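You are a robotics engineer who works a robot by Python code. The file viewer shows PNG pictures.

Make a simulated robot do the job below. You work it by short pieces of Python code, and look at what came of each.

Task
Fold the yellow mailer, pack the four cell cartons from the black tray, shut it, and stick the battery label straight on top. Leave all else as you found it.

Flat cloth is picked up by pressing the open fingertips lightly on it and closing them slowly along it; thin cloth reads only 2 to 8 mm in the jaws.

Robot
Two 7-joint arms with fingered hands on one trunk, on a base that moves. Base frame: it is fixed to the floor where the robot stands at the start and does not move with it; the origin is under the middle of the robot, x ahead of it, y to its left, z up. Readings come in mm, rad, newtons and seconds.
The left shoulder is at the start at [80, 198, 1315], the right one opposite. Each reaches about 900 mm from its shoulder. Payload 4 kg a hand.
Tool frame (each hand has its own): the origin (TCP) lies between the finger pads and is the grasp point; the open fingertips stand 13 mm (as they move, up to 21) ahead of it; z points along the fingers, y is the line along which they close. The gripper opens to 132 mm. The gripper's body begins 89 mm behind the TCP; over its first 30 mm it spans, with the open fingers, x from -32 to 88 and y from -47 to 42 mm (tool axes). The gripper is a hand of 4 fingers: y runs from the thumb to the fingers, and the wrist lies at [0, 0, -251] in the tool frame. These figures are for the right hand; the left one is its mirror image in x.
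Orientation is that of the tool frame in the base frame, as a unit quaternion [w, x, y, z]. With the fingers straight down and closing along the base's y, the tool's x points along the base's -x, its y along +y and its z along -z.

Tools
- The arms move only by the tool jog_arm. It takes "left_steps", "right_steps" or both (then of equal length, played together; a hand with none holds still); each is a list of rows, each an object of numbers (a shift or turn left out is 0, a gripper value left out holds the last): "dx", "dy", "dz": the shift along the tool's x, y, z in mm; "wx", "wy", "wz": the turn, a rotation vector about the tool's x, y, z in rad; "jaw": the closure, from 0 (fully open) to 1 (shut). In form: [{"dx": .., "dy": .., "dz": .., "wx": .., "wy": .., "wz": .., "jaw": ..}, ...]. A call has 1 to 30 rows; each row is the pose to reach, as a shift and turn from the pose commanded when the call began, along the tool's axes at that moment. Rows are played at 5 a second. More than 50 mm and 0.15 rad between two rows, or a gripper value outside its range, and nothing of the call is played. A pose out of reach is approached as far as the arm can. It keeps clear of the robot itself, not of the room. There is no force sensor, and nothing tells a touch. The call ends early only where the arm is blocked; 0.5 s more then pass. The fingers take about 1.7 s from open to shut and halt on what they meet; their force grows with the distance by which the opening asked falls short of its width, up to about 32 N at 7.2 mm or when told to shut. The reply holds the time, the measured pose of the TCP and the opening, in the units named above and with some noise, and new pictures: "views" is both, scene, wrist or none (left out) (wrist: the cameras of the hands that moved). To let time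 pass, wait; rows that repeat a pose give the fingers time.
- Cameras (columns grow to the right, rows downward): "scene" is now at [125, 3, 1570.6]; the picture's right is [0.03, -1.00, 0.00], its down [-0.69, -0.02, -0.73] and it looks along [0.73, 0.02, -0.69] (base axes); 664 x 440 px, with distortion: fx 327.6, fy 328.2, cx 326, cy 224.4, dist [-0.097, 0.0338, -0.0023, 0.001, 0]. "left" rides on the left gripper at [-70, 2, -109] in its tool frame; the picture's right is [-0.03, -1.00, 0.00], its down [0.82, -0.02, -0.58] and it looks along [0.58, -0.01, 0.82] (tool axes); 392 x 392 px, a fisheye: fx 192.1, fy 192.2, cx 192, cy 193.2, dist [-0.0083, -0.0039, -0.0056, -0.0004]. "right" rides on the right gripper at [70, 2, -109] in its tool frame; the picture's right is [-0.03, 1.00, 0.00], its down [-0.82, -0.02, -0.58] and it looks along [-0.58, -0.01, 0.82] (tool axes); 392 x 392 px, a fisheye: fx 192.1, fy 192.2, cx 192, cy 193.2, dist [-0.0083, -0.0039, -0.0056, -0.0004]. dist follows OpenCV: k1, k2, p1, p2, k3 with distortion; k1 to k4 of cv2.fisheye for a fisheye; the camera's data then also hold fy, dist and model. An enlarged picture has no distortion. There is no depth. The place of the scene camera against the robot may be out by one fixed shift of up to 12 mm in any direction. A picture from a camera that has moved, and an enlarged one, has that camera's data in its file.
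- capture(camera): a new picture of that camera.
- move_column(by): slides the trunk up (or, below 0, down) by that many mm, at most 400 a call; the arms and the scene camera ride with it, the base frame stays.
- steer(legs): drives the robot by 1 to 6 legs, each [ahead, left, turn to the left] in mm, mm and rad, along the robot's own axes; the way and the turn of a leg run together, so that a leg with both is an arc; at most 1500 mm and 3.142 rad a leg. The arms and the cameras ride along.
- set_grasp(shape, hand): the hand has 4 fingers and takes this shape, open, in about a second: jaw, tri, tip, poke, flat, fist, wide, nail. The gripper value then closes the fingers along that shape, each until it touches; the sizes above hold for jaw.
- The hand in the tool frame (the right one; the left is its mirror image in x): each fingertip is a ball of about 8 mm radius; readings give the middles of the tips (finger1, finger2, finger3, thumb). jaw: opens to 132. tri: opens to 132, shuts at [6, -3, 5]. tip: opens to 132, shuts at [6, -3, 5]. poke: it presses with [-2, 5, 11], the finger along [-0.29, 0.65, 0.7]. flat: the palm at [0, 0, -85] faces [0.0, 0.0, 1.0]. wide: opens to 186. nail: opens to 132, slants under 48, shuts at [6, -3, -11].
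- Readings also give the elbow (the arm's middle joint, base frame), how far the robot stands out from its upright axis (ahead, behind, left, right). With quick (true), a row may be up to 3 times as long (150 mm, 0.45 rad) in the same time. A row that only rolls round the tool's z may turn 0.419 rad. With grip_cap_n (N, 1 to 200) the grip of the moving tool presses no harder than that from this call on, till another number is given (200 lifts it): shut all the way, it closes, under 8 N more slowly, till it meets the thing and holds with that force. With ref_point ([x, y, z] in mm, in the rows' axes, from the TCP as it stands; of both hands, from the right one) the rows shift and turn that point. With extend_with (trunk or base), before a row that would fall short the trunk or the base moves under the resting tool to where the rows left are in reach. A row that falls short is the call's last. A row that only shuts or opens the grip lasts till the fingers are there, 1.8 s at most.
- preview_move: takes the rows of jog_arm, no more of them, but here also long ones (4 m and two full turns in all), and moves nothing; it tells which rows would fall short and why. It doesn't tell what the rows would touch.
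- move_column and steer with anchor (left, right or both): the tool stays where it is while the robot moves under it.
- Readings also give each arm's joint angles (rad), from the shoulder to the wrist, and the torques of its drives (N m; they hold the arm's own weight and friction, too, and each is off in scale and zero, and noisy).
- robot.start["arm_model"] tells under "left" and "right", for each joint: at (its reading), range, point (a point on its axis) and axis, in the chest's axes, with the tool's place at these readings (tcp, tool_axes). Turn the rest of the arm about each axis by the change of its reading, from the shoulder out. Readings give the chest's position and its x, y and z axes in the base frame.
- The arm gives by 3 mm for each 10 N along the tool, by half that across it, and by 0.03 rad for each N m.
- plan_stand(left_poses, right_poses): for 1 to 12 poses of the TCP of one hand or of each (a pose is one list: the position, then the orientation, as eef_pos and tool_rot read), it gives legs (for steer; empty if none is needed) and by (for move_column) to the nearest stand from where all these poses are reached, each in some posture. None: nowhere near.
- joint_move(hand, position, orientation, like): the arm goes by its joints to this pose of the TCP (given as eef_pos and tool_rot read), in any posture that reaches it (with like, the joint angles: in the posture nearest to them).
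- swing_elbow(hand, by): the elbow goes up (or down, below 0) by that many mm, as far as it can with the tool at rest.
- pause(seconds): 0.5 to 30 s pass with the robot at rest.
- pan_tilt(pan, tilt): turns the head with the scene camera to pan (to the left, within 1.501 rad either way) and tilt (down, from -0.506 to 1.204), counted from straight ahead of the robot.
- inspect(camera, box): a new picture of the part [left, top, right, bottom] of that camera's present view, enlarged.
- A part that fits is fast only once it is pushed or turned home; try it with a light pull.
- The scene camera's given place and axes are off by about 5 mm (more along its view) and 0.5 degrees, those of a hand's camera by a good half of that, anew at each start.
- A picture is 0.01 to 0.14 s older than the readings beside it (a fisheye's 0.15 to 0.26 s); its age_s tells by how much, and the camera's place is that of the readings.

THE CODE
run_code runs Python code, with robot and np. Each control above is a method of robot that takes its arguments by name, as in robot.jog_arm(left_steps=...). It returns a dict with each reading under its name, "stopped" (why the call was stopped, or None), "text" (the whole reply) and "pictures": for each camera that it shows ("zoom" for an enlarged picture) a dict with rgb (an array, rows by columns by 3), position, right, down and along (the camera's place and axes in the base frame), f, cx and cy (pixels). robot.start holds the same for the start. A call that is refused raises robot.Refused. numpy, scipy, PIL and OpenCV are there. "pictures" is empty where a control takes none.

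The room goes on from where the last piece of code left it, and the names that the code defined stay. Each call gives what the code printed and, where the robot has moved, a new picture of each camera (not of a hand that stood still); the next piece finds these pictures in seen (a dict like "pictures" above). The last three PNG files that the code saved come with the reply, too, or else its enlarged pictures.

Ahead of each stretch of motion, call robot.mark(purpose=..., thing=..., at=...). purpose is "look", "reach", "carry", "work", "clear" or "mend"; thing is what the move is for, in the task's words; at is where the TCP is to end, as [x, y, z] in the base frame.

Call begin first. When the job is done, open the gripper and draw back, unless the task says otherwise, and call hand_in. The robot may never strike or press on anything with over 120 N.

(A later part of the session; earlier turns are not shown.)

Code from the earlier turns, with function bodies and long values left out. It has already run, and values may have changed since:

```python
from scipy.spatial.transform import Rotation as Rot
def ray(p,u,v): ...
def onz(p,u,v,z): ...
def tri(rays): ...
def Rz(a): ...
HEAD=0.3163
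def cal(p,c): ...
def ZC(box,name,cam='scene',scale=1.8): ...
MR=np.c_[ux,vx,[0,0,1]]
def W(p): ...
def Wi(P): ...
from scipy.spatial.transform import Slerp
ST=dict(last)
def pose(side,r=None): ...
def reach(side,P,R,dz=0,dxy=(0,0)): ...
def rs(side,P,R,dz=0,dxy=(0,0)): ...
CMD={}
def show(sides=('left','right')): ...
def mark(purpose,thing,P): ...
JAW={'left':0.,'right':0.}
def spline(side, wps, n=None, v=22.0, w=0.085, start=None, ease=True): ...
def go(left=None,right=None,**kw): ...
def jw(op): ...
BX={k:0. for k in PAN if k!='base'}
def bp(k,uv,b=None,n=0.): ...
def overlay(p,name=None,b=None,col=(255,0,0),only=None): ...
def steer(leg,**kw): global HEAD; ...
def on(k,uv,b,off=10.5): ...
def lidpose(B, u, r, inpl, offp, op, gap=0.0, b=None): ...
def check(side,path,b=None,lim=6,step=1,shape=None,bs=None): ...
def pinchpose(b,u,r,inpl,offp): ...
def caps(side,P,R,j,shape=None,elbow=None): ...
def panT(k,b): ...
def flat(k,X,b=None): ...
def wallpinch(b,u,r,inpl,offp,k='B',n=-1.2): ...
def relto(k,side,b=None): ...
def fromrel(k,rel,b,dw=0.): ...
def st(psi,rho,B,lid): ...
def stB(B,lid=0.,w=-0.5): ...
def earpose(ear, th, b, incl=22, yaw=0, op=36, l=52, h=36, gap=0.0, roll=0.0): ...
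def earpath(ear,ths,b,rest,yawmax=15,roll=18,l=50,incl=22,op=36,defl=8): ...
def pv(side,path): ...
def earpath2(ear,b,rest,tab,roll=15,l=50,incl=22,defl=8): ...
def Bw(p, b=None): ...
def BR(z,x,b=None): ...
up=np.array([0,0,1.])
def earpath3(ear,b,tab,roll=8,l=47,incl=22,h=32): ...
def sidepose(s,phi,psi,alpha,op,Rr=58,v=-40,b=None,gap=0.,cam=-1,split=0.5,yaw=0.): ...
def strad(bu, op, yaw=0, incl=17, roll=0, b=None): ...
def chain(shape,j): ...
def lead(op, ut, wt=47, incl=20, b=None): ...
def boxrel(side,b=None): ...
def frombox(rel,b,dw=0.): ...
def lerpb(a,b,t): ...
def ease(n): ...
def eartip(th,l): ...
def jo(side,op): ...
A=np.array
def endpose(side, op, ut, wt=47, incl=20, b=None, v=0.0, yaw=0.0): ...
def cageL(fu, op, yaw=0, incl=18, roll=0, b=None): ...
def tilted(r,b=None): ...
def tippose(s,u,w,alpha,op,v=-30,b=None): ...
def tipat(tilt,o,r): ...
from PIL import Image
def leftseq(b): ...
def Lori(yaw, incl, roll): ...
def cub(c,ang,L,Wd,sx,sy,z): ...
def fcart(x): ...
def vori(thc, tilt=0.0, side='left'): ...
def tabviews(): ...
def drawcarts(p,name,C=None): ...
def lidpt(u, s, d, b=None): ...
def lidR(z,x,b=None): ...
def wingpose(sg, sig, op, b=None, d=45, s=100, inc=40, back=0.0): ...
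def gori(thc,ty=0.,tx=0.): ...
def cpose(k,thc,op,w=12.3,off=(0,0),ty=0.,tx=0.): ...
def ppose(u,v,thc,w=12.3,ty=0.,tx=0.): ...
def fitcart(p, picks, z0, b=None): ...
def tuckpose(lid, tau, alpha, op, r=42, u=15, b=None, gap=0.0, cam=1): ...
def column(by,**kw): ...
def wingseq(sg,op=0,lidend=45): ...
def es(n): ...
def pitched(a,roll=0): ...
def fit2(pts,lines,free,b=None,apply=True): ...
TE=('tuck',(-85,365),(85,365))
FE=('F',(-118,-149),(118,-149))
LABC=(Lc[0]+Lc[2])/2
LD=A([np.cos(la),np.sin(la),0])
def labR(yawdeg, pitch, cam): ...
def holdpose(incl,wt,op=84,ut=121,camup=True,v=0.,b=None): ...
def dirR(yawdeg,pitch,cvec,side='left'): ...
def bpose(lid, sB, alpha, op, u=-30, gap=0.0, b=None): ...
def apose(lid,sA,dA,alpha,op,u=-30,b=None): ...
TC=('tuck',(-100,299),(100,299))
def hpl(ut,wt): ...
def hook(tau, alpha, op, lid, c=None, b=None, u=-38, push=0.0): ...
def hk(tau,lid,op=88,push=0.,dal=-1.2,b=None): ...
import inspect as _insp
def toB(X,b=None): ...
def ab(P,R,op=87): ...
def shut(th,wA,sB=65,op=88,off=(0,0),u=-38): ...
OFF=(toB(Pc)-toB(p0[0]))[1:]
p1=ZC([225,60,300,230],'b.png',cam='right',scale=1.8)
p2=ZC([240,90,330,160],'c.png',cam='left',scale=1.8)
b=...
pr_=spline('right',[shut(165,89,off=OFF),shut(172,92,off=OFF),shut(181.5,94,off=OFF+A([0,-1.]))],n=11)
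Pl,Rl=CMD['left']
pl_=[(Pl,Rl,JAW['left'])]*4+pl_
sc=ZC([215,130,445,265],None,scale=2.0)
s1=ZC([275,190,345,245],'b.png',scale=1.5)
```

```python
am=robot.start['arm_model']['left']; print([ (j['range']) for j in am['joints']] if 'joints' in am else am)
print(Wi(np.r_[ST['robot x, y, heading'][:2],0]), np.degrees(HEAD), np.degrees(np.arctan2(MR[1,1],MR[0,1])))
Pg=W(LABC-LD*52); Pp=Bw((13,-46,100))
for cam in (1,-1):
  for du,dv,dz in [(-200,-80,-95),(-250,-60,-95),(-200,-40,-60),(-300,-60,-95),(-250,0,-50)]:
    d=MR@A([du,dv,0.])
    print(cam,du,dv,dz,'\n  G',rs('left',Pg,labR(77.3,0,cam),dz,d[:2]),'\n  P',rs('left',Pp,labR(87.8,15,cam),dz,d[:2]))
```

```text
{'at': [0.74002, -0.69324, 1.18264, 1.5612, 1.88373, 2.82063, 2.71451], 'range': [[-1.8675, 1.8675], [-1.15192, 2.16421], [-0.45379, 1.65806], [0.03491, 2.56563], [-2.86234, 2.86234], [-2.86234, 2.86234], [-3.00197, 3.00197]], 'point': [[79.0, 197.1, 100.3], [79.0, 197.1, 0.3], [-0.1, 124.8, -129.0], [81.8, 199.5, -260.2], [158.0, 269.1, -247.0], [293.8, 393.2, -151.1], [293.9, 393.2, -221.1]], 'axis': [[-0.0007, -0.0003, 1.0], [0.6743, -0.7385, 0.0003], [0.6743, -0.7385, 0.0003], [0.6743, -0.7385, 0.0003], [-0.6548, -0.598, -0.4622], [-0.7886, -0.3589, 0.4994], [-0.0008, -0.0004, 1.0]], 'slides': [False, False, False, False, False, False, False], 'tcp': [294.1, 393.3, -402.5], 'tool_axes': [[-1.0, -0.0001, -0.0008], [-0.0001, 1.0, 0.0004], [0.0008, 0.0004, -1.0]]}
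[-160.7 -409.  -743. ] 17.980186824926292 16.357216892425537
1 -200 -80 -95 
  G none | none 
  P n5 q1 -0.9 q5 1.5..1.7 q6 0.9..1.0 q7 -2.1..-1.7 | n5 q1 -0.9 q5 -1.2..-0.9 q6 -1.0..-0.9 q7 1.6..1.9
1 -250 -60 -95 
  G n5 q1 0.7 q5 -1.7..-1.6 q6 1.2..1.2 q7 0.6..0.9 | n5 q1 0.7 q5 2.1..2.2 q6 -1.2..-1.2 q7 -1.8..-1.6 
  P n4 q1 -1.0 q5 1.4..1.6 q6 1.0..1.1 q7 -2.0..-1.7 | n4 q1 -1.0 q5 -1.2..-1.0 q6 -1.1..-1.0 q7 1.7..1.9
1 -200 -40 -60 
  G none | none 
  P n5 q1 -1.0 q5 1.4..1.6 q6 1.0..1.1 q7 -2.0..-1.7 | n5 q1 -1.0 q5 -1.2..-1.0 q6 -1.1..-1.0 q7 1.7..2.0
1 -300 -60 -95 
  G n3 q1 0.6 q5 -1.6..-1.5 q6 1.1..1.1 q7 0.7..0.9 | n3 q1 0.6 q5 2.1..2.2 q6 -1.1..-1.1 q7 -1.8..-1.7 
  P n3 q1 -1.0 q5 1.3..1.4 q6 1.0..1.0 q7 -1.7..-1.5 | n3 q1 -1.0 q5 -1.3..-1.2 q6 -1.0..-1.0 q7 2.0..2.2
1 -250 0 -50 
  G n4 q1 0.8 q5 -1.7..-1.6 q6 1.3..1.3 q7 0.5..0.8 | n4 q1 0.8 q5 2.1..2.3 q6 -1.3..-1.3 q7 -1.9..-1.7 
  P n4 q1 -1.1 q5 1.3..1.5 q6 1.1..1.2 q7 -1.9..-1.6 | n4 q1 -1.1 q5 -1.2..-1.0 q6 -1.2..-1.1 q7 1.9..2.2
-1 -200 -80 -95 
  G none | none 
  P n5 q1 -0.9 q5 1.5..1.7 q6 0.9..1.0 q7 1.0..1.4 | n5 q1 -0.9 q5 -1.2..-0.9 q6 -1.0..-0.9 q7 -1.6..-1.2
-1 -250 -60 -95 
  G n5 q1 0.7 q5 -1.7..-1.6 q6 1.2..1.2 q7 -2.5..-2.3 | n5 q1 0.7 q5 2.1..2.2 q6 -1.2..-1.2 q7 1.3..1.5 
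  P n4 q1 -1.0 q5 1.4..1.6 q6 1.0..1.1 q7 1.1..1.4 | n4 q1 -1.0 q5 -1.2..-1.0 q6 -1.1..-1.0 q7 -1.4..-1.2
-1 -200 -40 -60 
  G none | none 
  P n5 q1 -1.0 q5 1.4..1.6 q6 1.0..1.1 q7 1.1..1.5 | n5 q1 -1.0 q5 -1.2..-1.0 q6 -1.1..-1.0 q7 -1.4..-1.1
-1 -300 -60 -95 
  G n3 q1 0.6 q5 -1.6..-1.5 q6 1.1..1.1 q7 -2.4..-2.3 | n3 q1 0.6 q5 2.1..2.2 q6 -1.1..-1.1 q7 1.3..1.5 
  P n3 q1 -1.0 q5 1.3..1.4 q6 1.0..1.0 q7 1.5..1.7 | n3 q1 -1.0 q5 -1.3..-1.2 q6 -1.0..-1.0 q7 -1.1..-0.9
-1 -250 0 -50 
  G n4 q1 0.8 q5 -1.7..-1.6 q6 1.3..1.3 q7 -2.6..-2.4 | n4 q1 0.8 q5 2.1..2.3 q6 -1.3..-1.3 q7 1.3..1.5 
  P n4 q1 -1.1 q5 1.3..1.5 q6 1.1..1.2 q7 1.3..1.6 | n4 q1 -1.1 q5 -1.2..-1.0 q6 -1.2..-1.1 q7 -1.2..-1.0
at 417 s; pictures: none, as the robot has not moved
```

```python
def follow(side,path,q0,dz=0,dxy=(0,0),pr=True):
    q=np.array(q0); out=[]
    for i,(P,R,*_) in enumerate(path):
        s=reach(side,P,R,dz,dxy)
        if len(s)==0: out.append(None); 
        else:
            d=np.abs(s-q)@A([1,3,3,3,1,1,1.]); q=s[d.argmin()]; out.append(q)
        if pr: print(i,Wi(P).round(),'none' if out[-1] is None else (np.round(q,2).tolist(),int((s[:,5]*q[5]>0).sum())))
    return out
for du,dv,dz in [(-250,-60,-95),(-270,-30,0),(-250,-80,-150)]:
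    d=(MR@A([du,dv,0.]))[:2]; print(du,dv,dz)
    st=(W(LABC-LD*52+A([0,0,40.])-LD*30),labR(77.3,0,1),1.)
    pth=spline('left',[(W((-720,110,190)),labR(80,22,1),1),(W((-560,110,190)),labR(84,40,1),1),(W((-380,90,180)),labR(87,32,1),1),(Bw((13,-46,130)),labR(87.8,15,1),1)],n=12,start=st)
    follow('left',[st]+pth,[0.7,0,1,.5,2.1,-1.2,-1.7],dz,d)
```

```text
-250 -60 -95
0 [-855.  104.  110.] ([0.77, 0.17, 0.66, 0.49, 2.05, -1.21, -1.52], 5)
1 [-820.  106.  142.] ([0.7, -0.1, 1.05, 0.51, 1.81, -1.09, -1.33], 6)
2 [-775.  109.  174.] ([0.6, -0.33, 1.37, 0.57, 1.5, -1.0, -1.04], 7)
3 [-721.  110.  190.] ([0.46, -0.48, 1.51, 0.71, 1.12, -1.0, -0.66], 6)
4 [-655.  110.  190.] ([0.26, -0.57, 1.61, 0.78, 0.78, -1.02, -0.3], 7)
5 [-583.  110.  190.] ([0.04, -0.55, 1.65, 0.79, 0.49, -1.15, 0.1], 7)
6 [-510.  107.  189.] ([-0.16, -0.55, 1.65, 0.79, 0.27, -1.14, 0.36], 7)
7 [-437.   97.  185.] ([-0.37, -0.52, 1.54, 0.87, 0.03, -1.12, 0.62], 6)
8 [-367.   89.  179.] ([-0.56, -0.45, 1.52, 0.75, -0.24, -1.07, 0.89], 6)
9 [-301.   84.  169.] ([-0.71, -0.3, 1.38, 0.67, -0.48, -1.04, 1.14], 6)
10 [-241.   81.  156.] ([-0.83, -0.11, 1.17, 0.61, -0.69, -1.04, 1.36], 6)
11 [-190.   78.  142.] ([-0.92, 0.11, 0.9, 0.59, -0.85, -1.06, 1.55], 5)
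12 [-149.   77.  130.] ([-0.98, 0.34, 0.59, 0.6, -0.98, -1.08, 1.71], 4)
-270 -30 0
0 [-855.  104.  110.] ([0.76, 0.32, 0.33, 0.4, 2.23, -1.28, -1.81], 4)
1 [-820.  106.  142.] ([0.69, 0.08, 0.3, 1.01, 1.86, -1.07, -1.42], 5)
2 [-775.  109.  174.] ([0.57, -0.14, 0.53, 1.22, 1.48, -0.97, -1.04], 8)
3 [-721.  110.  190.] ([0.41, -0.29, 0.72, 1.32, 1.08, -0.96, -0.64], 7)
4 [-655.  110.  190.] ([0.21, -0.39, 0.84, 1.36, 0.71, -0.98, -0.24], 7)
5 [-583.  110.  190.] ([-0.03, -0.37, 0.91, 1.35, 0.42, -1.14, 0.18], 7)
6 [-510.  107.  189.] ([-0.25, -0.35, 0.9, 1.34, 0.19, -1.15, 0.46], 7)
7 [-437.   97.  185.] ([-0.46, -0.36, 0.95, 1.23, -0.09, -1.07, 0.74], 7)
8 [-367.   89.  179.] ([-0.65, -0.27, 0.91, 1.1, -0.35, -1.06, 1.03], 7)
9 [-301.   84.  169.] ([-0.8, -0.07, 0.71, 1.04, -0.58, -1.05, 1.28], 7)
10 [-241.   81.  156.] ([-0.91, 0.11, 0.61, 0.81, -0.82, -1.03, 1.56], 5)
11 [-190.   78.  142.] ([-0.99, 0.38, 0.35, 0.67, -1.02, -1.05, 1.83], 4)
12 [-149.   77.  130.] ([-1.04, 0.83, -0.02, 0.31, -1.28, -1.09, 2.24], 4)
-250 -80 -150
0 [-855.  104.  110.] ([0.75, 0.15, 0.91, 0.34, 2.01, -1.18, -1.45], 5)
1 [-820.  106.  142.] ([0.68, -0.08, 1.24, 0.37, 1.76, -1.08, -1.24], 6)
2 [-775.  109.  174.] ([0.59, -0.26, 1.52, 0.42, 1.44, -1.02, -0.95], 7)
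3 [-721.  110.  190.] ([0.45, -0.35, 1.51, 0.72, 1.07, -1.11, -0.49], 6)
4 [-655.  110.  190.] ([0.27, -0.42, 1.61, 0.77, 0.78, -1.17, -0.17], 7)
5 [-583.  110.  190.] ([0.06, -0.38, 1.63, 0.77, 0.55, -1.33, 0.18], 7)
6 [-510.  107.  189.] ([-0.14, -0.38, 1.64, 0.77, 0.35, -1.31, 0.39], 7)
7 [-437.   97.  185.] ([-0.34, -0.38, 1.55, 0.86, 0.13, -1.27, 0.6], 6)
8 [-367.   89.  179.] ([-0.52, -0.34, 1.53, 0.77, -0.12, -1.2, 0.81], 6)
9 [-301.   84.  169.] ([-0.68, -0.23, 1.4, 0.71, -0.35, -1.13, 1.02], 6)
10 [-241.   81.  156.] ([-0.79, -0.06, 1.2, 0.67, -0.56, -1.11, 1.21], 9)
11 [-190.   78.  142.] ([-0.88, 0.13, 0.95, 0.66, -0.73, -1.1, 1.38], 6)
12 [-149.   77.  130.] ([-0.94, 0.33, 0.69, 0.66, -0.86, -1.1, 1.53], 7)
at 417 s; pictures: none, as the robot has not moved
```

```python
def nsol(side,P,R,dz,d):
    q=reach(side,P,R,dz,d); return int((q[:,5]<0).sum()) if len(q) else 0
Rr=BR((0,0,-1),(1,0,0))
for dz in (0,-50,-95,-140):
    print('dz',dz)
    for a in (-60,-100,-140):
        print('  ahead',a,[ (l,nsol('left',Pg,labR(77.3,0,1),dz,(a,l)),nsol('left',Bw((13,-46,98)),labR(87.8,15,1),dz,(a,l)),nsol('right',Bw((13,55,82)),Rr,dz,(a,l)),nsol('right',Bw((13,-50,82)),Rr,dz,(a,l))) for l in (180,210,240,270)])
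```

```text
dz 0
  ahead -60 [(180, 0, 4, 4, 7), (210, 0, 4, 4, 7), (240, 0, 3, 4, 7), (270, 4, 0, 5, 7)]
  ahead -100 [(180, 0, 4, 0, 6), (210, 0, 4, 0, 6), (240, 0, 0, 0, 6), (270, 0, 0, 0, 7)]
  ahead -140 [(180, 0, 3, 0, 4), (210, 0, 0, 0, 4), (240, 0, 0, 0, 4), (270, 0, 0, 0, 4)]
dz -50
  ahead -60 [(180, 4, 6, 4, 7), (210, 3, 5, 4, 7), (240, 4, 4, 4, 7), (270, 6, 3, 4, 7)]
  ahead -100 [(180, 0, 5, 3, 6), (210, 0, 4, 5, 6), (240, 5, 3, 3, 6), (270, 5, 2, 5, 7)]
  ahead -140 [(180, 0, 4, 0, 7), (210, 0, 3, 0, 5), (240, 0, 4, 0, 5), (270, 4, 0, 0, 5)]
dz -95
  ahead -60 [(180, 4, 6, 5, 6), (210, 4, 5, 5, 6), (240, 5, 4, 5, 6), (270, 5, 4, 5, 6)]
  ahead -100 [(180, 3, 5, 4, 6), (210, 4, 5, 4, 6), (240, 4, 5, 5, 6), (270, 4, 3, 3, 6)]
  ahead -140 [(180, 0, 5, 0, 5), (210, 3, 5, 0, 5), (240, 5, 5, 0, 5), (270, 3, 5, 0, 5)]
dz -140
  ahead -60 [(180, 5, 7, 5, 4), (210, 7, 6, 5, 4), (240, 6, 7, 6, 4), (270, 6, 6, 5, 4)]
  ahead -100 [(180, 4, 6, 5, 5), (210, 5, 6, 3, 5), (240, 5, 5, 4, 5), (270, 6, 4, 4, 5)]
  ahead -140 [(180, 5, 6, 0, 5), (210, 4, 5, 0, 5), (240, 6, 4, 0, 5), (270, 5, 4, 0, 5)]
at 417 s; pictures: none, as the robot has not moved
```

```python
Pc,Rc=CMD['right']
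p=spline('right',[(Pc+up*24,None,None)],n=4)
mark('clear','yellow mailer: let go of the shut lid',p[-1][0])
go(right=p); show(('right',))
s1=ZC([275,160,395,245],'a.png',scale=2)
pr=ZC([60,0,320,260],'b.png',cam='right',scale=1.8)
pl=ZC([100,0,300,160],'c.png',cam='left',scale=1.8)
```

```text
right tcp [-199.    89.5  109.4] err [ 0.5 -0.6 -1.1] rot [-7.  0. -6.] open 87.2 q [-0.45, 0.15, 1.07, 0.43, 0.85, -2.2, -1.83] tq [0.7, 15.54, 10.25, 4.94, -0.02, -0.14, 0.06]
   tips [[-183.6, 36.7, 111.4], [-218.8, 39.0, 110.9], [-214.8, 139.7, 95.8], [-176.9, 138.7, 97.9]]
at 419 s; pictures: scene, right, a.png, b.png, c.png
```

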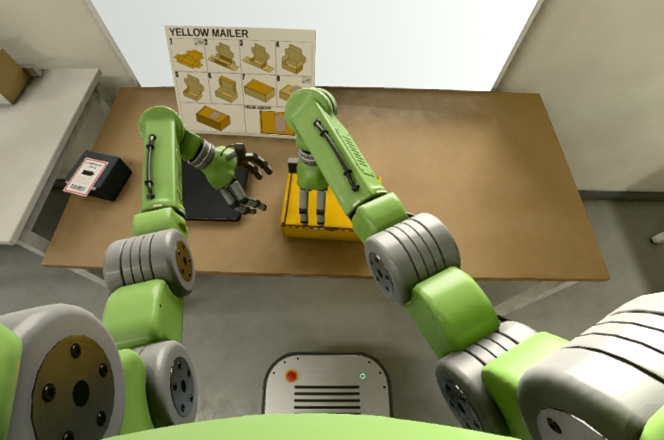

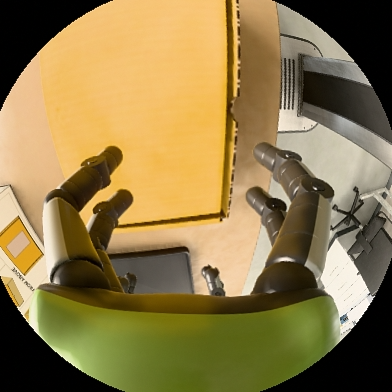

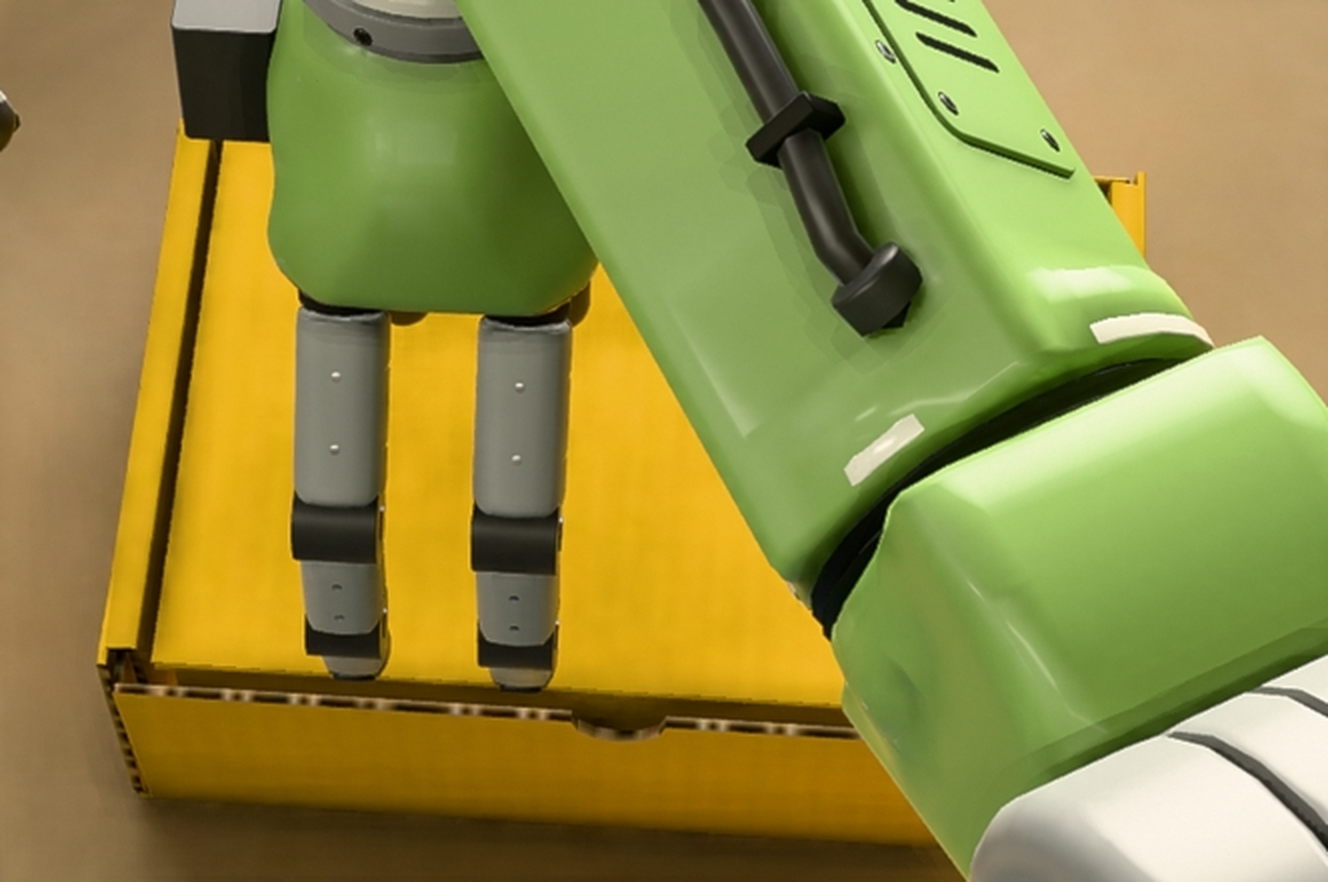

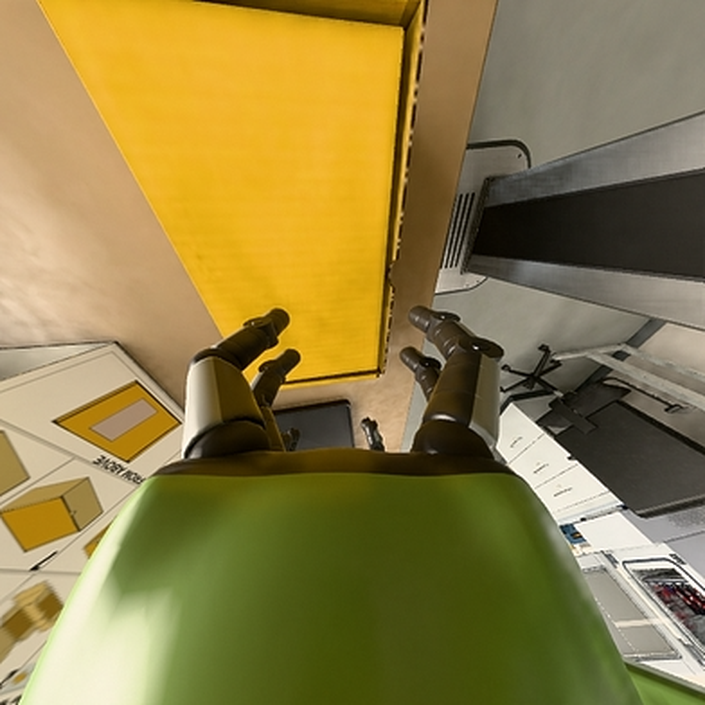

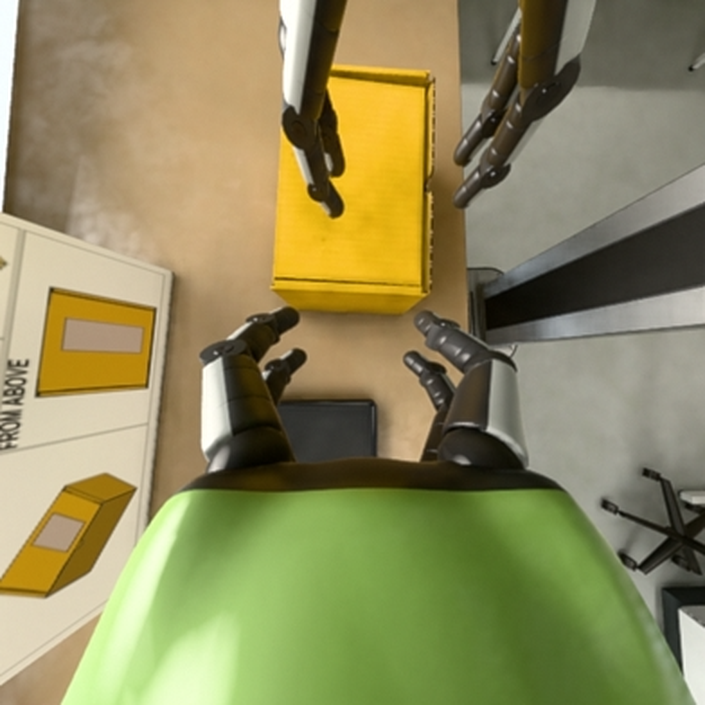

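```python
full=ZC([0,40,260,330],'a.png',scale=2.0)
S=cal(dict(robot.capture(camera='scene')['pictures']['scene']),'scene')
for px in [(14,244),(100,70),(43,264)]:
    print(px,[Wi(onz(S,*px,z)).round().tolist() for z in (650,743,850)])
Rrob=Rz(HEAD); LEG=(-70,210); DZ=-140
dB=Rrob@A([*LEG,DZ])
PRE=W(LABC-LD*105); RG=labR(77.3,0,1)
Pl0=PRE-dB; print(Wi(Pl0))
pl_=spline('left',[(W((-440,120,175)),None,None),(Pl0,RG,jw(44))],v=30,w=0.11)
Pl,Rl=CMD['left']; Rmid=Slerp([0,1],Rot.from_matrix([Rl,RG]))(0.3).as_matrix()
pl_=spline('left',[(W((-430,120,170)),Rmid,jw(70)),(Pl0,RG,jw(44))],v=30,w=0.115)
STB=Bw((95,20,185)); 
pr_=spline('right',[(Bw((0,-15,160)),None,None),(STB,Rr,jw(30))],n=len(pl_))
print(len(pl_),pv('left',pl_),pv('right',pr_))
follow('left',pl_[::2],ST['left_joint angles']);
print(rs('right',STB,Rr),'\n',rs('right',STB,Rr,0,LEG),'\n',rs('right',STB,Rr,DZ,LEG))
```

```text
(14, 244) [[-1139.0, 42.0, -93.0], [-1034.0, 5.0, 0.0], [-914.0, -37.0, 107.0]]
(100, 70) [[-1145.0, 835.0, -93.0], [-1040.0, 713.0, 0.0], [-919.0, 573.0, 107.0]]
(43, 264) [[-1015.0, -18.0, -93.0], [-924.0, -49.0, 0.0], [-819.0, -83.0, 107.0]]
[-651.9  157.5  209.9]
17 every row is in reach every row is in reach
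0 [-348.  123.  118.] ([0.28, -0.02, 1.06, 0.57, 1.4, -2.17, 0.49], 6)
1 [-380.  121.  143.] ([0.36, -0.14, 1.06, 0.83, 1.43, -2.18, 0.46], 8)
2 [-417.  120.  165.] ([0.46, -0.27, 1.12, 0.97, 1.41, -2.09, 0.29], 7)
3 [-460.  121.  179.] ([0.58, -0.37, 1.15, 1.04, 1.39, -1.92, 0.03], 7)
4 [-504.  125.  190.] ([0.7, -0.37, 1.03, 1.16, 1.44, -1.77, -0.22], 6)
5 [-548.  131.  200.] ([0.8, -0.34, 0.97, 1.12, 1.54, -1.61, -0.52], 7)
6 [-589.  140.  206.] ([0.87, -0.23, 0.79, 1.11, 1.68, -1.49, -0.78], 7)
7 [-624.  149.  209.] ([0.91, -0.16, 0.8, 0.89, 1.86, -1.41, -1.1], 7)
8 [-652.  158.  210.] ([0.93, -0.06, 0.8, 0.65, 2.04, -1.4, -1.36], 6)
n6 q1 -0.2 q5 2.0..2.4 q6 2.1..2.7 q7 -0.9..-0.4 | n6 q1 -0.2 q5 0.7..1.2 q6 -2.7..-2.1 q7 -2.2..-1.7 
 n5 q1 0.2 q5 2.1..2.4 q6 2.1..2.6 q7 -1.2..-0.9 | n5 q1 0.2 q5 0.7..1.0 q6 -2.6..-2.1 q7 -2.6..-2.3 
 n2 q1 0.2 q5 2.0..2.1 q6 2.6..2.7 q7 -1.3..-1.2 | n2 q1 0.2 q5 1.0..1.2 q6 -2.7..-2.6 q7 -2.3..-2.1
at 419 s; pictures: scene, a.png
```

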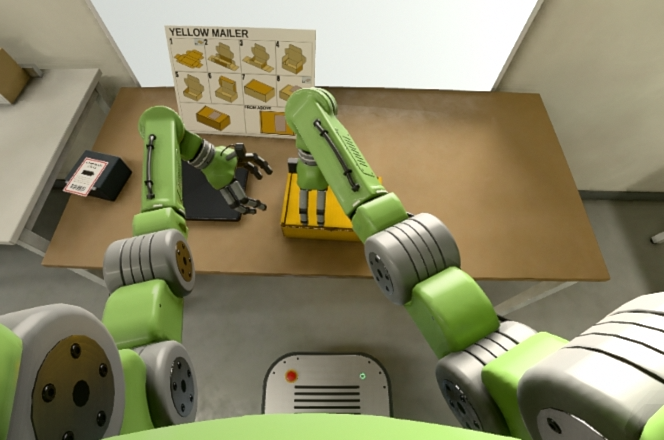

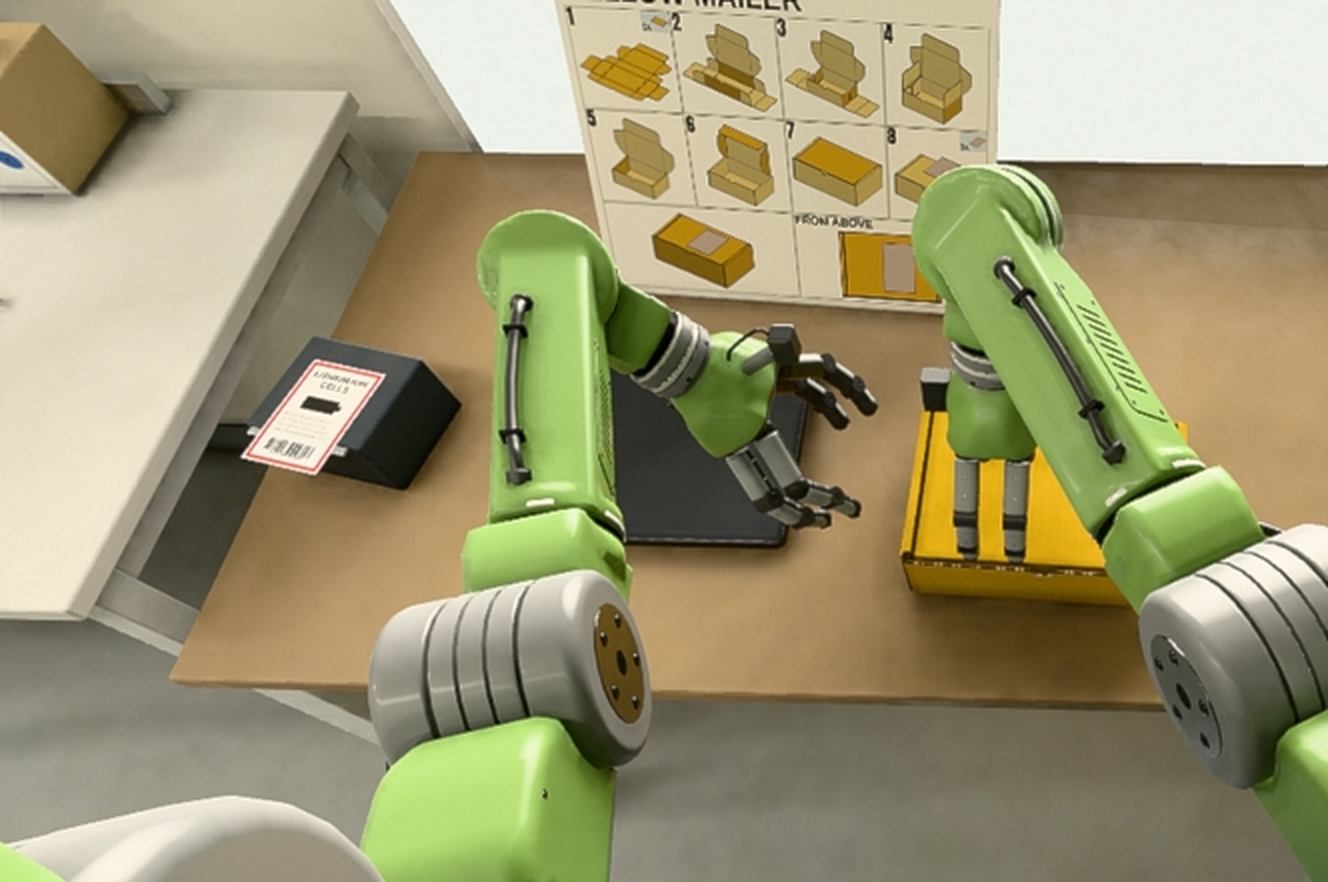

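```python
S0=dict(robot.start['pictures']['scene']); Image.fromarray(S0['rgb']).resize((1328,880),Image.LANCZOS).save('a.png')
print(Wi(S0['position']),Wi(S['position']))
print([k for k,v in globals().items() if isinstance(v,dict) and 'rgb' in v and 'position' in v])
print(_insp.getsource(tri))
```

```text
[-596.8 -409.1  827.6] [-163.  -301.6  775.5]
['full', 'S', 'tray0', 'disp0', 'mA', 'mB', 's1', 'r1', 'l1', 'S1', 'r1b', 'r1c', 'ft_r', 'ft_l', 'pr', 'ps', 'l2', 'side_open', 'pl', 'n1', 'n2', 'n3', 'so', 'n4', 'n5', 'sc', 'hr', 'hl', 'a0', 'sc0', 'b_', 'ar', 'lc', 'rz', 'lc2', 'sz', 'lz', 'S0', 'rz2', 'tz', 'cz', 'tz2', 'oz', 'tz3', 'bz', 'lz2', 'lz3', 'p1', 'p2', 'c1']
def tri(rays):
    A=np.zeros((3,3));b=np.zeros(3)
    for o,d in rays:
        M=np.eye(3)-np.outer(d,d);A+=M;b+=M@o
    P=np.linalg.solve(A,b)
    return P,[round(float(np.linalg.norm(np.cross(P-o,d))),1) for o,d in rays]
at 419 s; pictures: a.png
```

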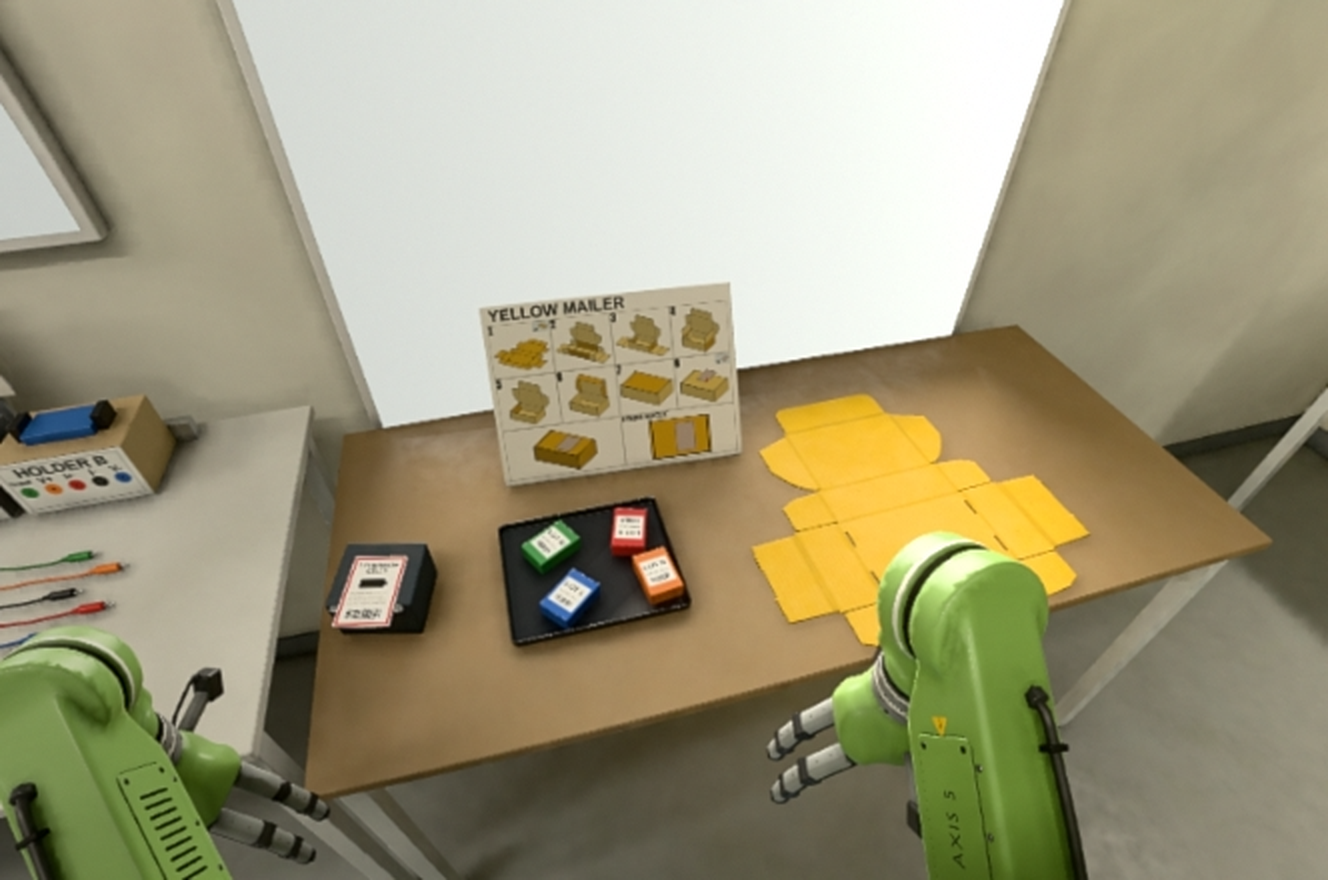

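```python
for a_,b_ in [((310/2,407/2),(349,91)),((249/2,757/2),(72,612))]:
    X,e=tri([ray(S0,*a_),ray(full,*b_)]); print(Wi(X).round(),e)
X,e=tri([ray(S0,306/2,802/2),ray(full,170,680)]); print('own corner',Wi(X).round(),e)
```

```text
[-980.  645.   61.] [1.6, 1.6]
[-990.   -9.   50.] [0.3, 0.3]
own corner [-946.  -47.  -19.] [2.2, 2.2]
at 419 s; pictures: none, as the robot has not moved
```

```python
DZ=-130; dB=Rrob@A([*LEG,DZ]); Pl0=PRE-dB
STB=Bw((80,15,155))
print(rs('right',STB,Rr,DZ,LEG))
pl_=spline('left',[(W((-430,120,165)),Rmid,jw(70)),(Pl0,RG,jw(44))],v=30,w=0.115)
pr_=spline('right',[(Bw((-10,-20,140)),None,None),(STB,Rr,None)],n=10)
mark('reach','battery label',Pl0)
go(left=pl_,right=pr_); show()
mark('reach','battery label',PRE+up*130)
steer([*LEG,0.],anchor='right'); show()
```

```text
n3 q1 0.2 q5 2.0..2.2 q6 2.4..2.7 q7 -1.3..-1.1 | n3 q1 0.2 q5 0.9..1.2 q6 -2.7..-2.4 q7 -2.4..-2.1
left tcp [-650.8  156.9  203.6] err [ 1.1 -0.6  3.7] rot [-4.  6.  5.] open 42.6 q [0.92, -0.0, 0.6, 0.85, 2.01, -1.38, -1.31] tq [-0.27, 11.71, 16.56, 6.13, 0.92, 0.49, -0.01]
   tips [[-632.3, 157.3, 232.5], [-667.3, 166.6, 233.8], [-667.4, 165.7, 174.4], [-631.4, 157.5, 173.1]]
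right tcp [-80.  134.1 153.2] err [-0.3 -1.1 -1.8] rot [-7. -0. -4.] open 87.2 q [-0.22, -0.03, 1.24, 0.6, 0.83, -2.28, -2.03] tq [0.73, 12.98, 10.69, 5.42, -0.07, -0.12, 0.1]
   tips [[-64.5, 81.6, 148.3], [-99.8, 83.8, 147.9], [-95.9, 186.5, 147.2], [-58.0, 184.4, 148.4]]
stopped None base [118.2, -241.2, 0.31] 0.3114 [-364.4 -484.4 -743. ]
left tcp [-854.6   82.1  202.7] err [-202.7  -75.4    2.8] rot [-6.  7.  3.] open 42.6 q [0.92, -0.0, 0.6, 0.86, 2.01, -1.39, -1.31] tq [-0.03, 12.0, 16.38, 6.32, 0.93, 0.46, -0.03]
   tips [[-836.0, 82.6, 231.6], [-871.0, 91.9, 232.9], [-871.2, 90.9, 173.5], [-835.2, 82.6, 172.2]]
right tcp [-75.3 133.2 153.7] err [ 4.4 -2.  -1.3] rot [-4. -1. -9.] open 87.2 q [0.2, 0.39, 0.87, 0.49, 0.76, -2.17, -2.52] tq [0.6, 17.0, 10.55, 5.49, -0.1, -0.05, 0.1]
   tips [[-60.1, 80.6, 148.6], [-95.3, 83.1, 148.2], [-90.8, 185.7, 147.9], [-53.0, 183.4, 149.1]]
at 429 s; pictures: scene, right, left
```

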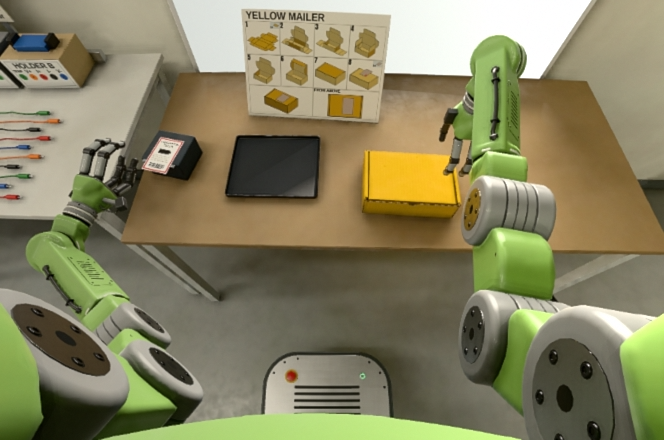

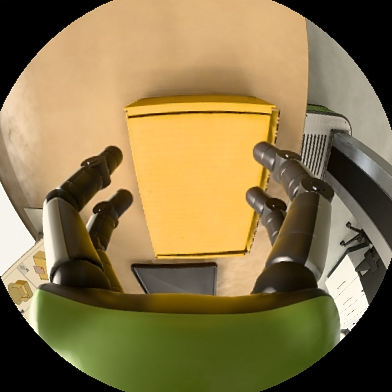

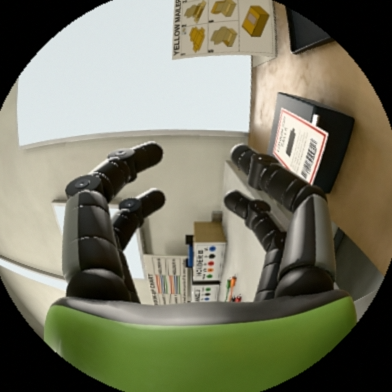

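```python
for s in CMD: CMD[s]=pose(s)
d1=ZC([125,120,215,190],'a.png',scale=1.6)
d2=ZC([255,80,365,200],'b.png',cam='left',scale=2.2)
bx1=ZC([350,135,480,230],'c.png',scale=1.8)
print(ST['chest position'])
```

```text
[119.0, -238.5, 1307.7]
at 429 s; pictures: a.png, b.png, c.png
```

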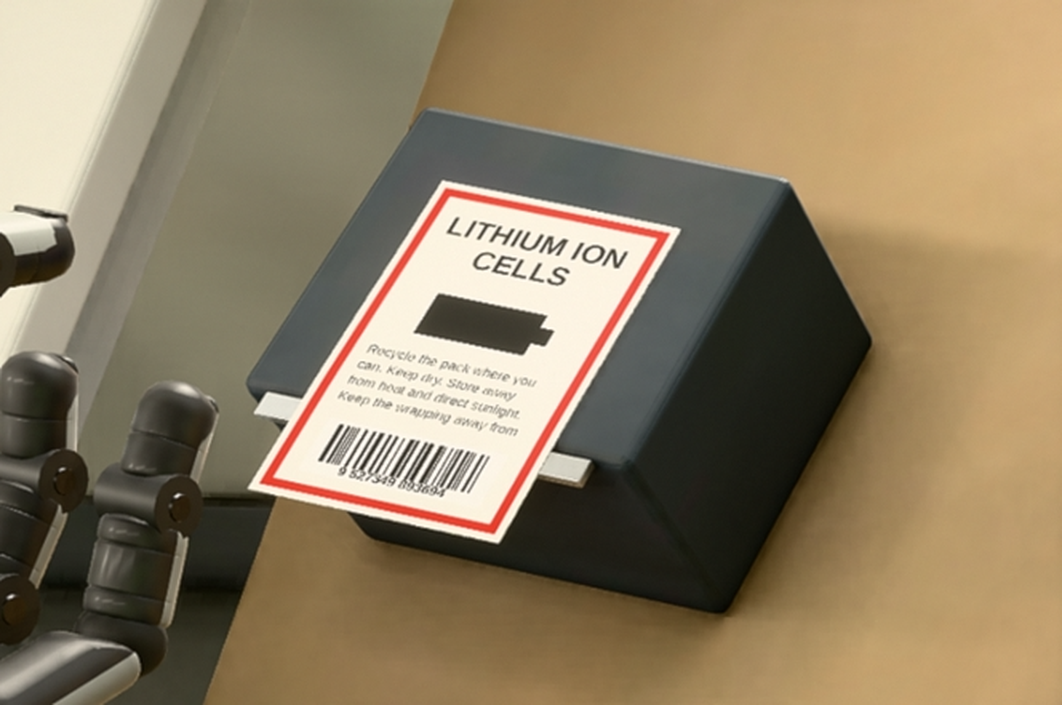

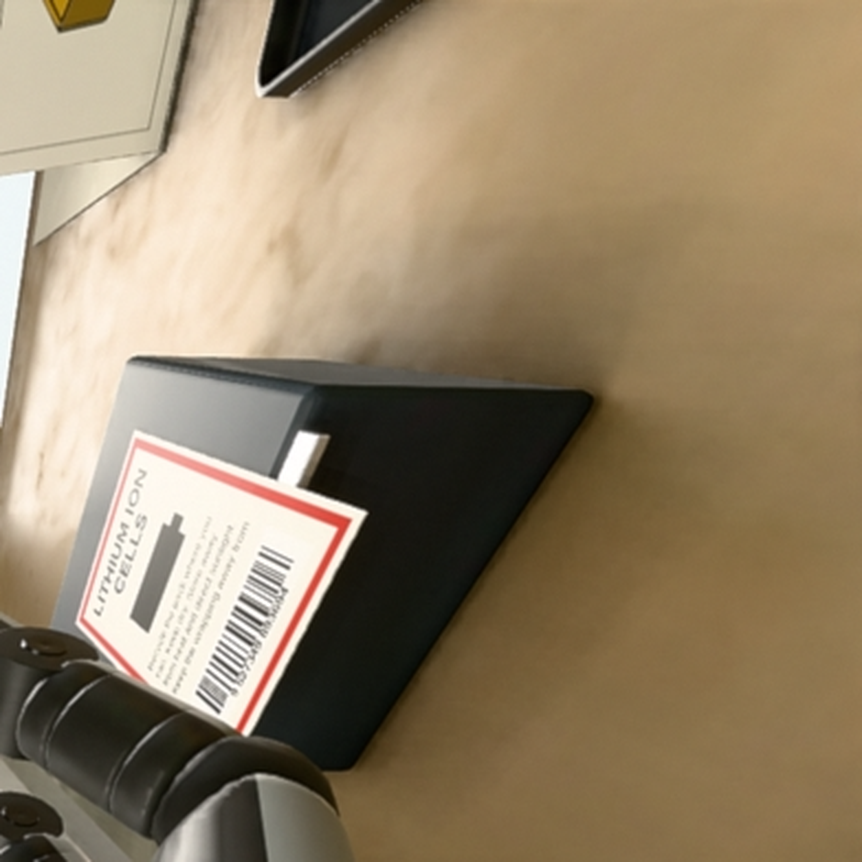

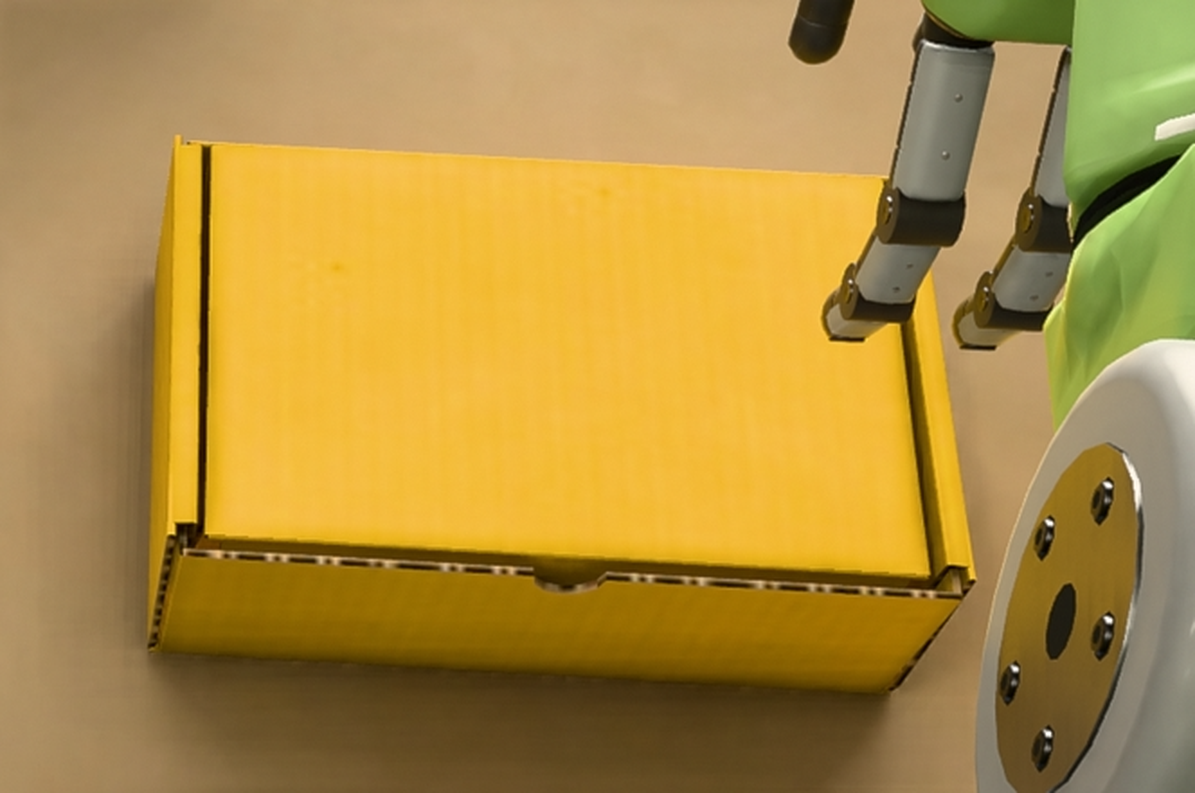

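```python
cs={'FL':((442,181),(76,623)),'FR':((681,229),(136,431)),'NR':((498,543),(368,511)),'barR':((591,460),(329,434)),'foot':((727,612),(594,398))}
for k,(a_,b_) in cs.items():
    X,e=tri([ray(d1,*a_),ray(d2,*b_)]); print(k,Wi(X).round(1),e)
Q=A([Wi(onz(d1,*px,743+70)) for px in [(442,181),(681,229),(498,543),(248,488)]]); print(Q.round(1),Q.mean(0))
dd=(Q[0]+Q[1]-Q[2]-Q[3])/2; print(np.degrees(np.arctan2(dd[1],dd[0])),np.linalg.norm(dd),np.linalg.norm(Q[0]-Q[1]))
print(Wi(d1['position']),Wi(d2['position']))
```

```text
FL [-860.   244.1   74.5] [0.4, 0.4]
FR [-786.6  228.4   73.5] [0.1, 0.1]
NR [-811.8  117.3   72.8] [0.5, 0.5]
barR [-794.9  147.9   66.3] [2.9, 2.9]
foot [-784.3  146.6   -1.4] [0.1, 0.1]
[[-862.7  247.8   70. ]
 [-788.6  231.3   70. ]
 [-814.   119.8   70. ]
 [-888.   136.7   70. ]] [-838.3  183.9   70. ]
77.1872425274618 114.16972196184719 75.98618436799865
[-367.9 -378.4  775.5] [-809.9  -40.8  208.7]
at 429 s; pictures: none, as the robot has not moved
```

```python
LABC=A([-836.1,181.0,73.]); 
mark('reach','battery label',pose('left')[0]-up*130)
column(-130,anchor='right'); show()
d3=ZC([115,60,275,230],'b.png',cam='left',scale=2.2)
d4=ZC([60,90,200,230],'a.png',scale=1.8)
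```

```text
stopped None chest [118.7, -239.1, 1184.2] {'left': [0.1, -1.4, -131.0], 'right': [0.2, 0.5, 0.0]}
left tcp [-853.3   81.8   71.7] err [ 1.4 -0.3 -1. ] rot [-0.  0. -0.] open 42.6 q [0.92, 0.04, 0.48, 0.93, 2.01, -1.38, -1.31] tq [-0.14, 12.28, 16.02, 6.37, 0.98, 0.39, -0.04]
   tips [[-834.7, 82.3, 100.6], [-869.7, 91.6, 101.9], [-869.8, 90.6, 42.5], [-833.8, 82.3, 41.2]]
right tcp [-75.7 133.6 153.7] err [-0.4  0.3  0. ] rot [-2.  3.  3.] open 87.2 q [0.2, 0.47, 1.14, 0.32, 0.99, -2.51, -2.28] tq [0.77, 18.28, 10.55, 5.07, -0.07, -0.15, 0.13]
   tips [[-60.4, 81.0, 148.7], [-95.6, 83.3, 148.4], [-91.4, 186.0, 147.8], [-53.6, 183.8, 148.9]]
at 432 s; pictures: scene, left, b.png, a.png
```

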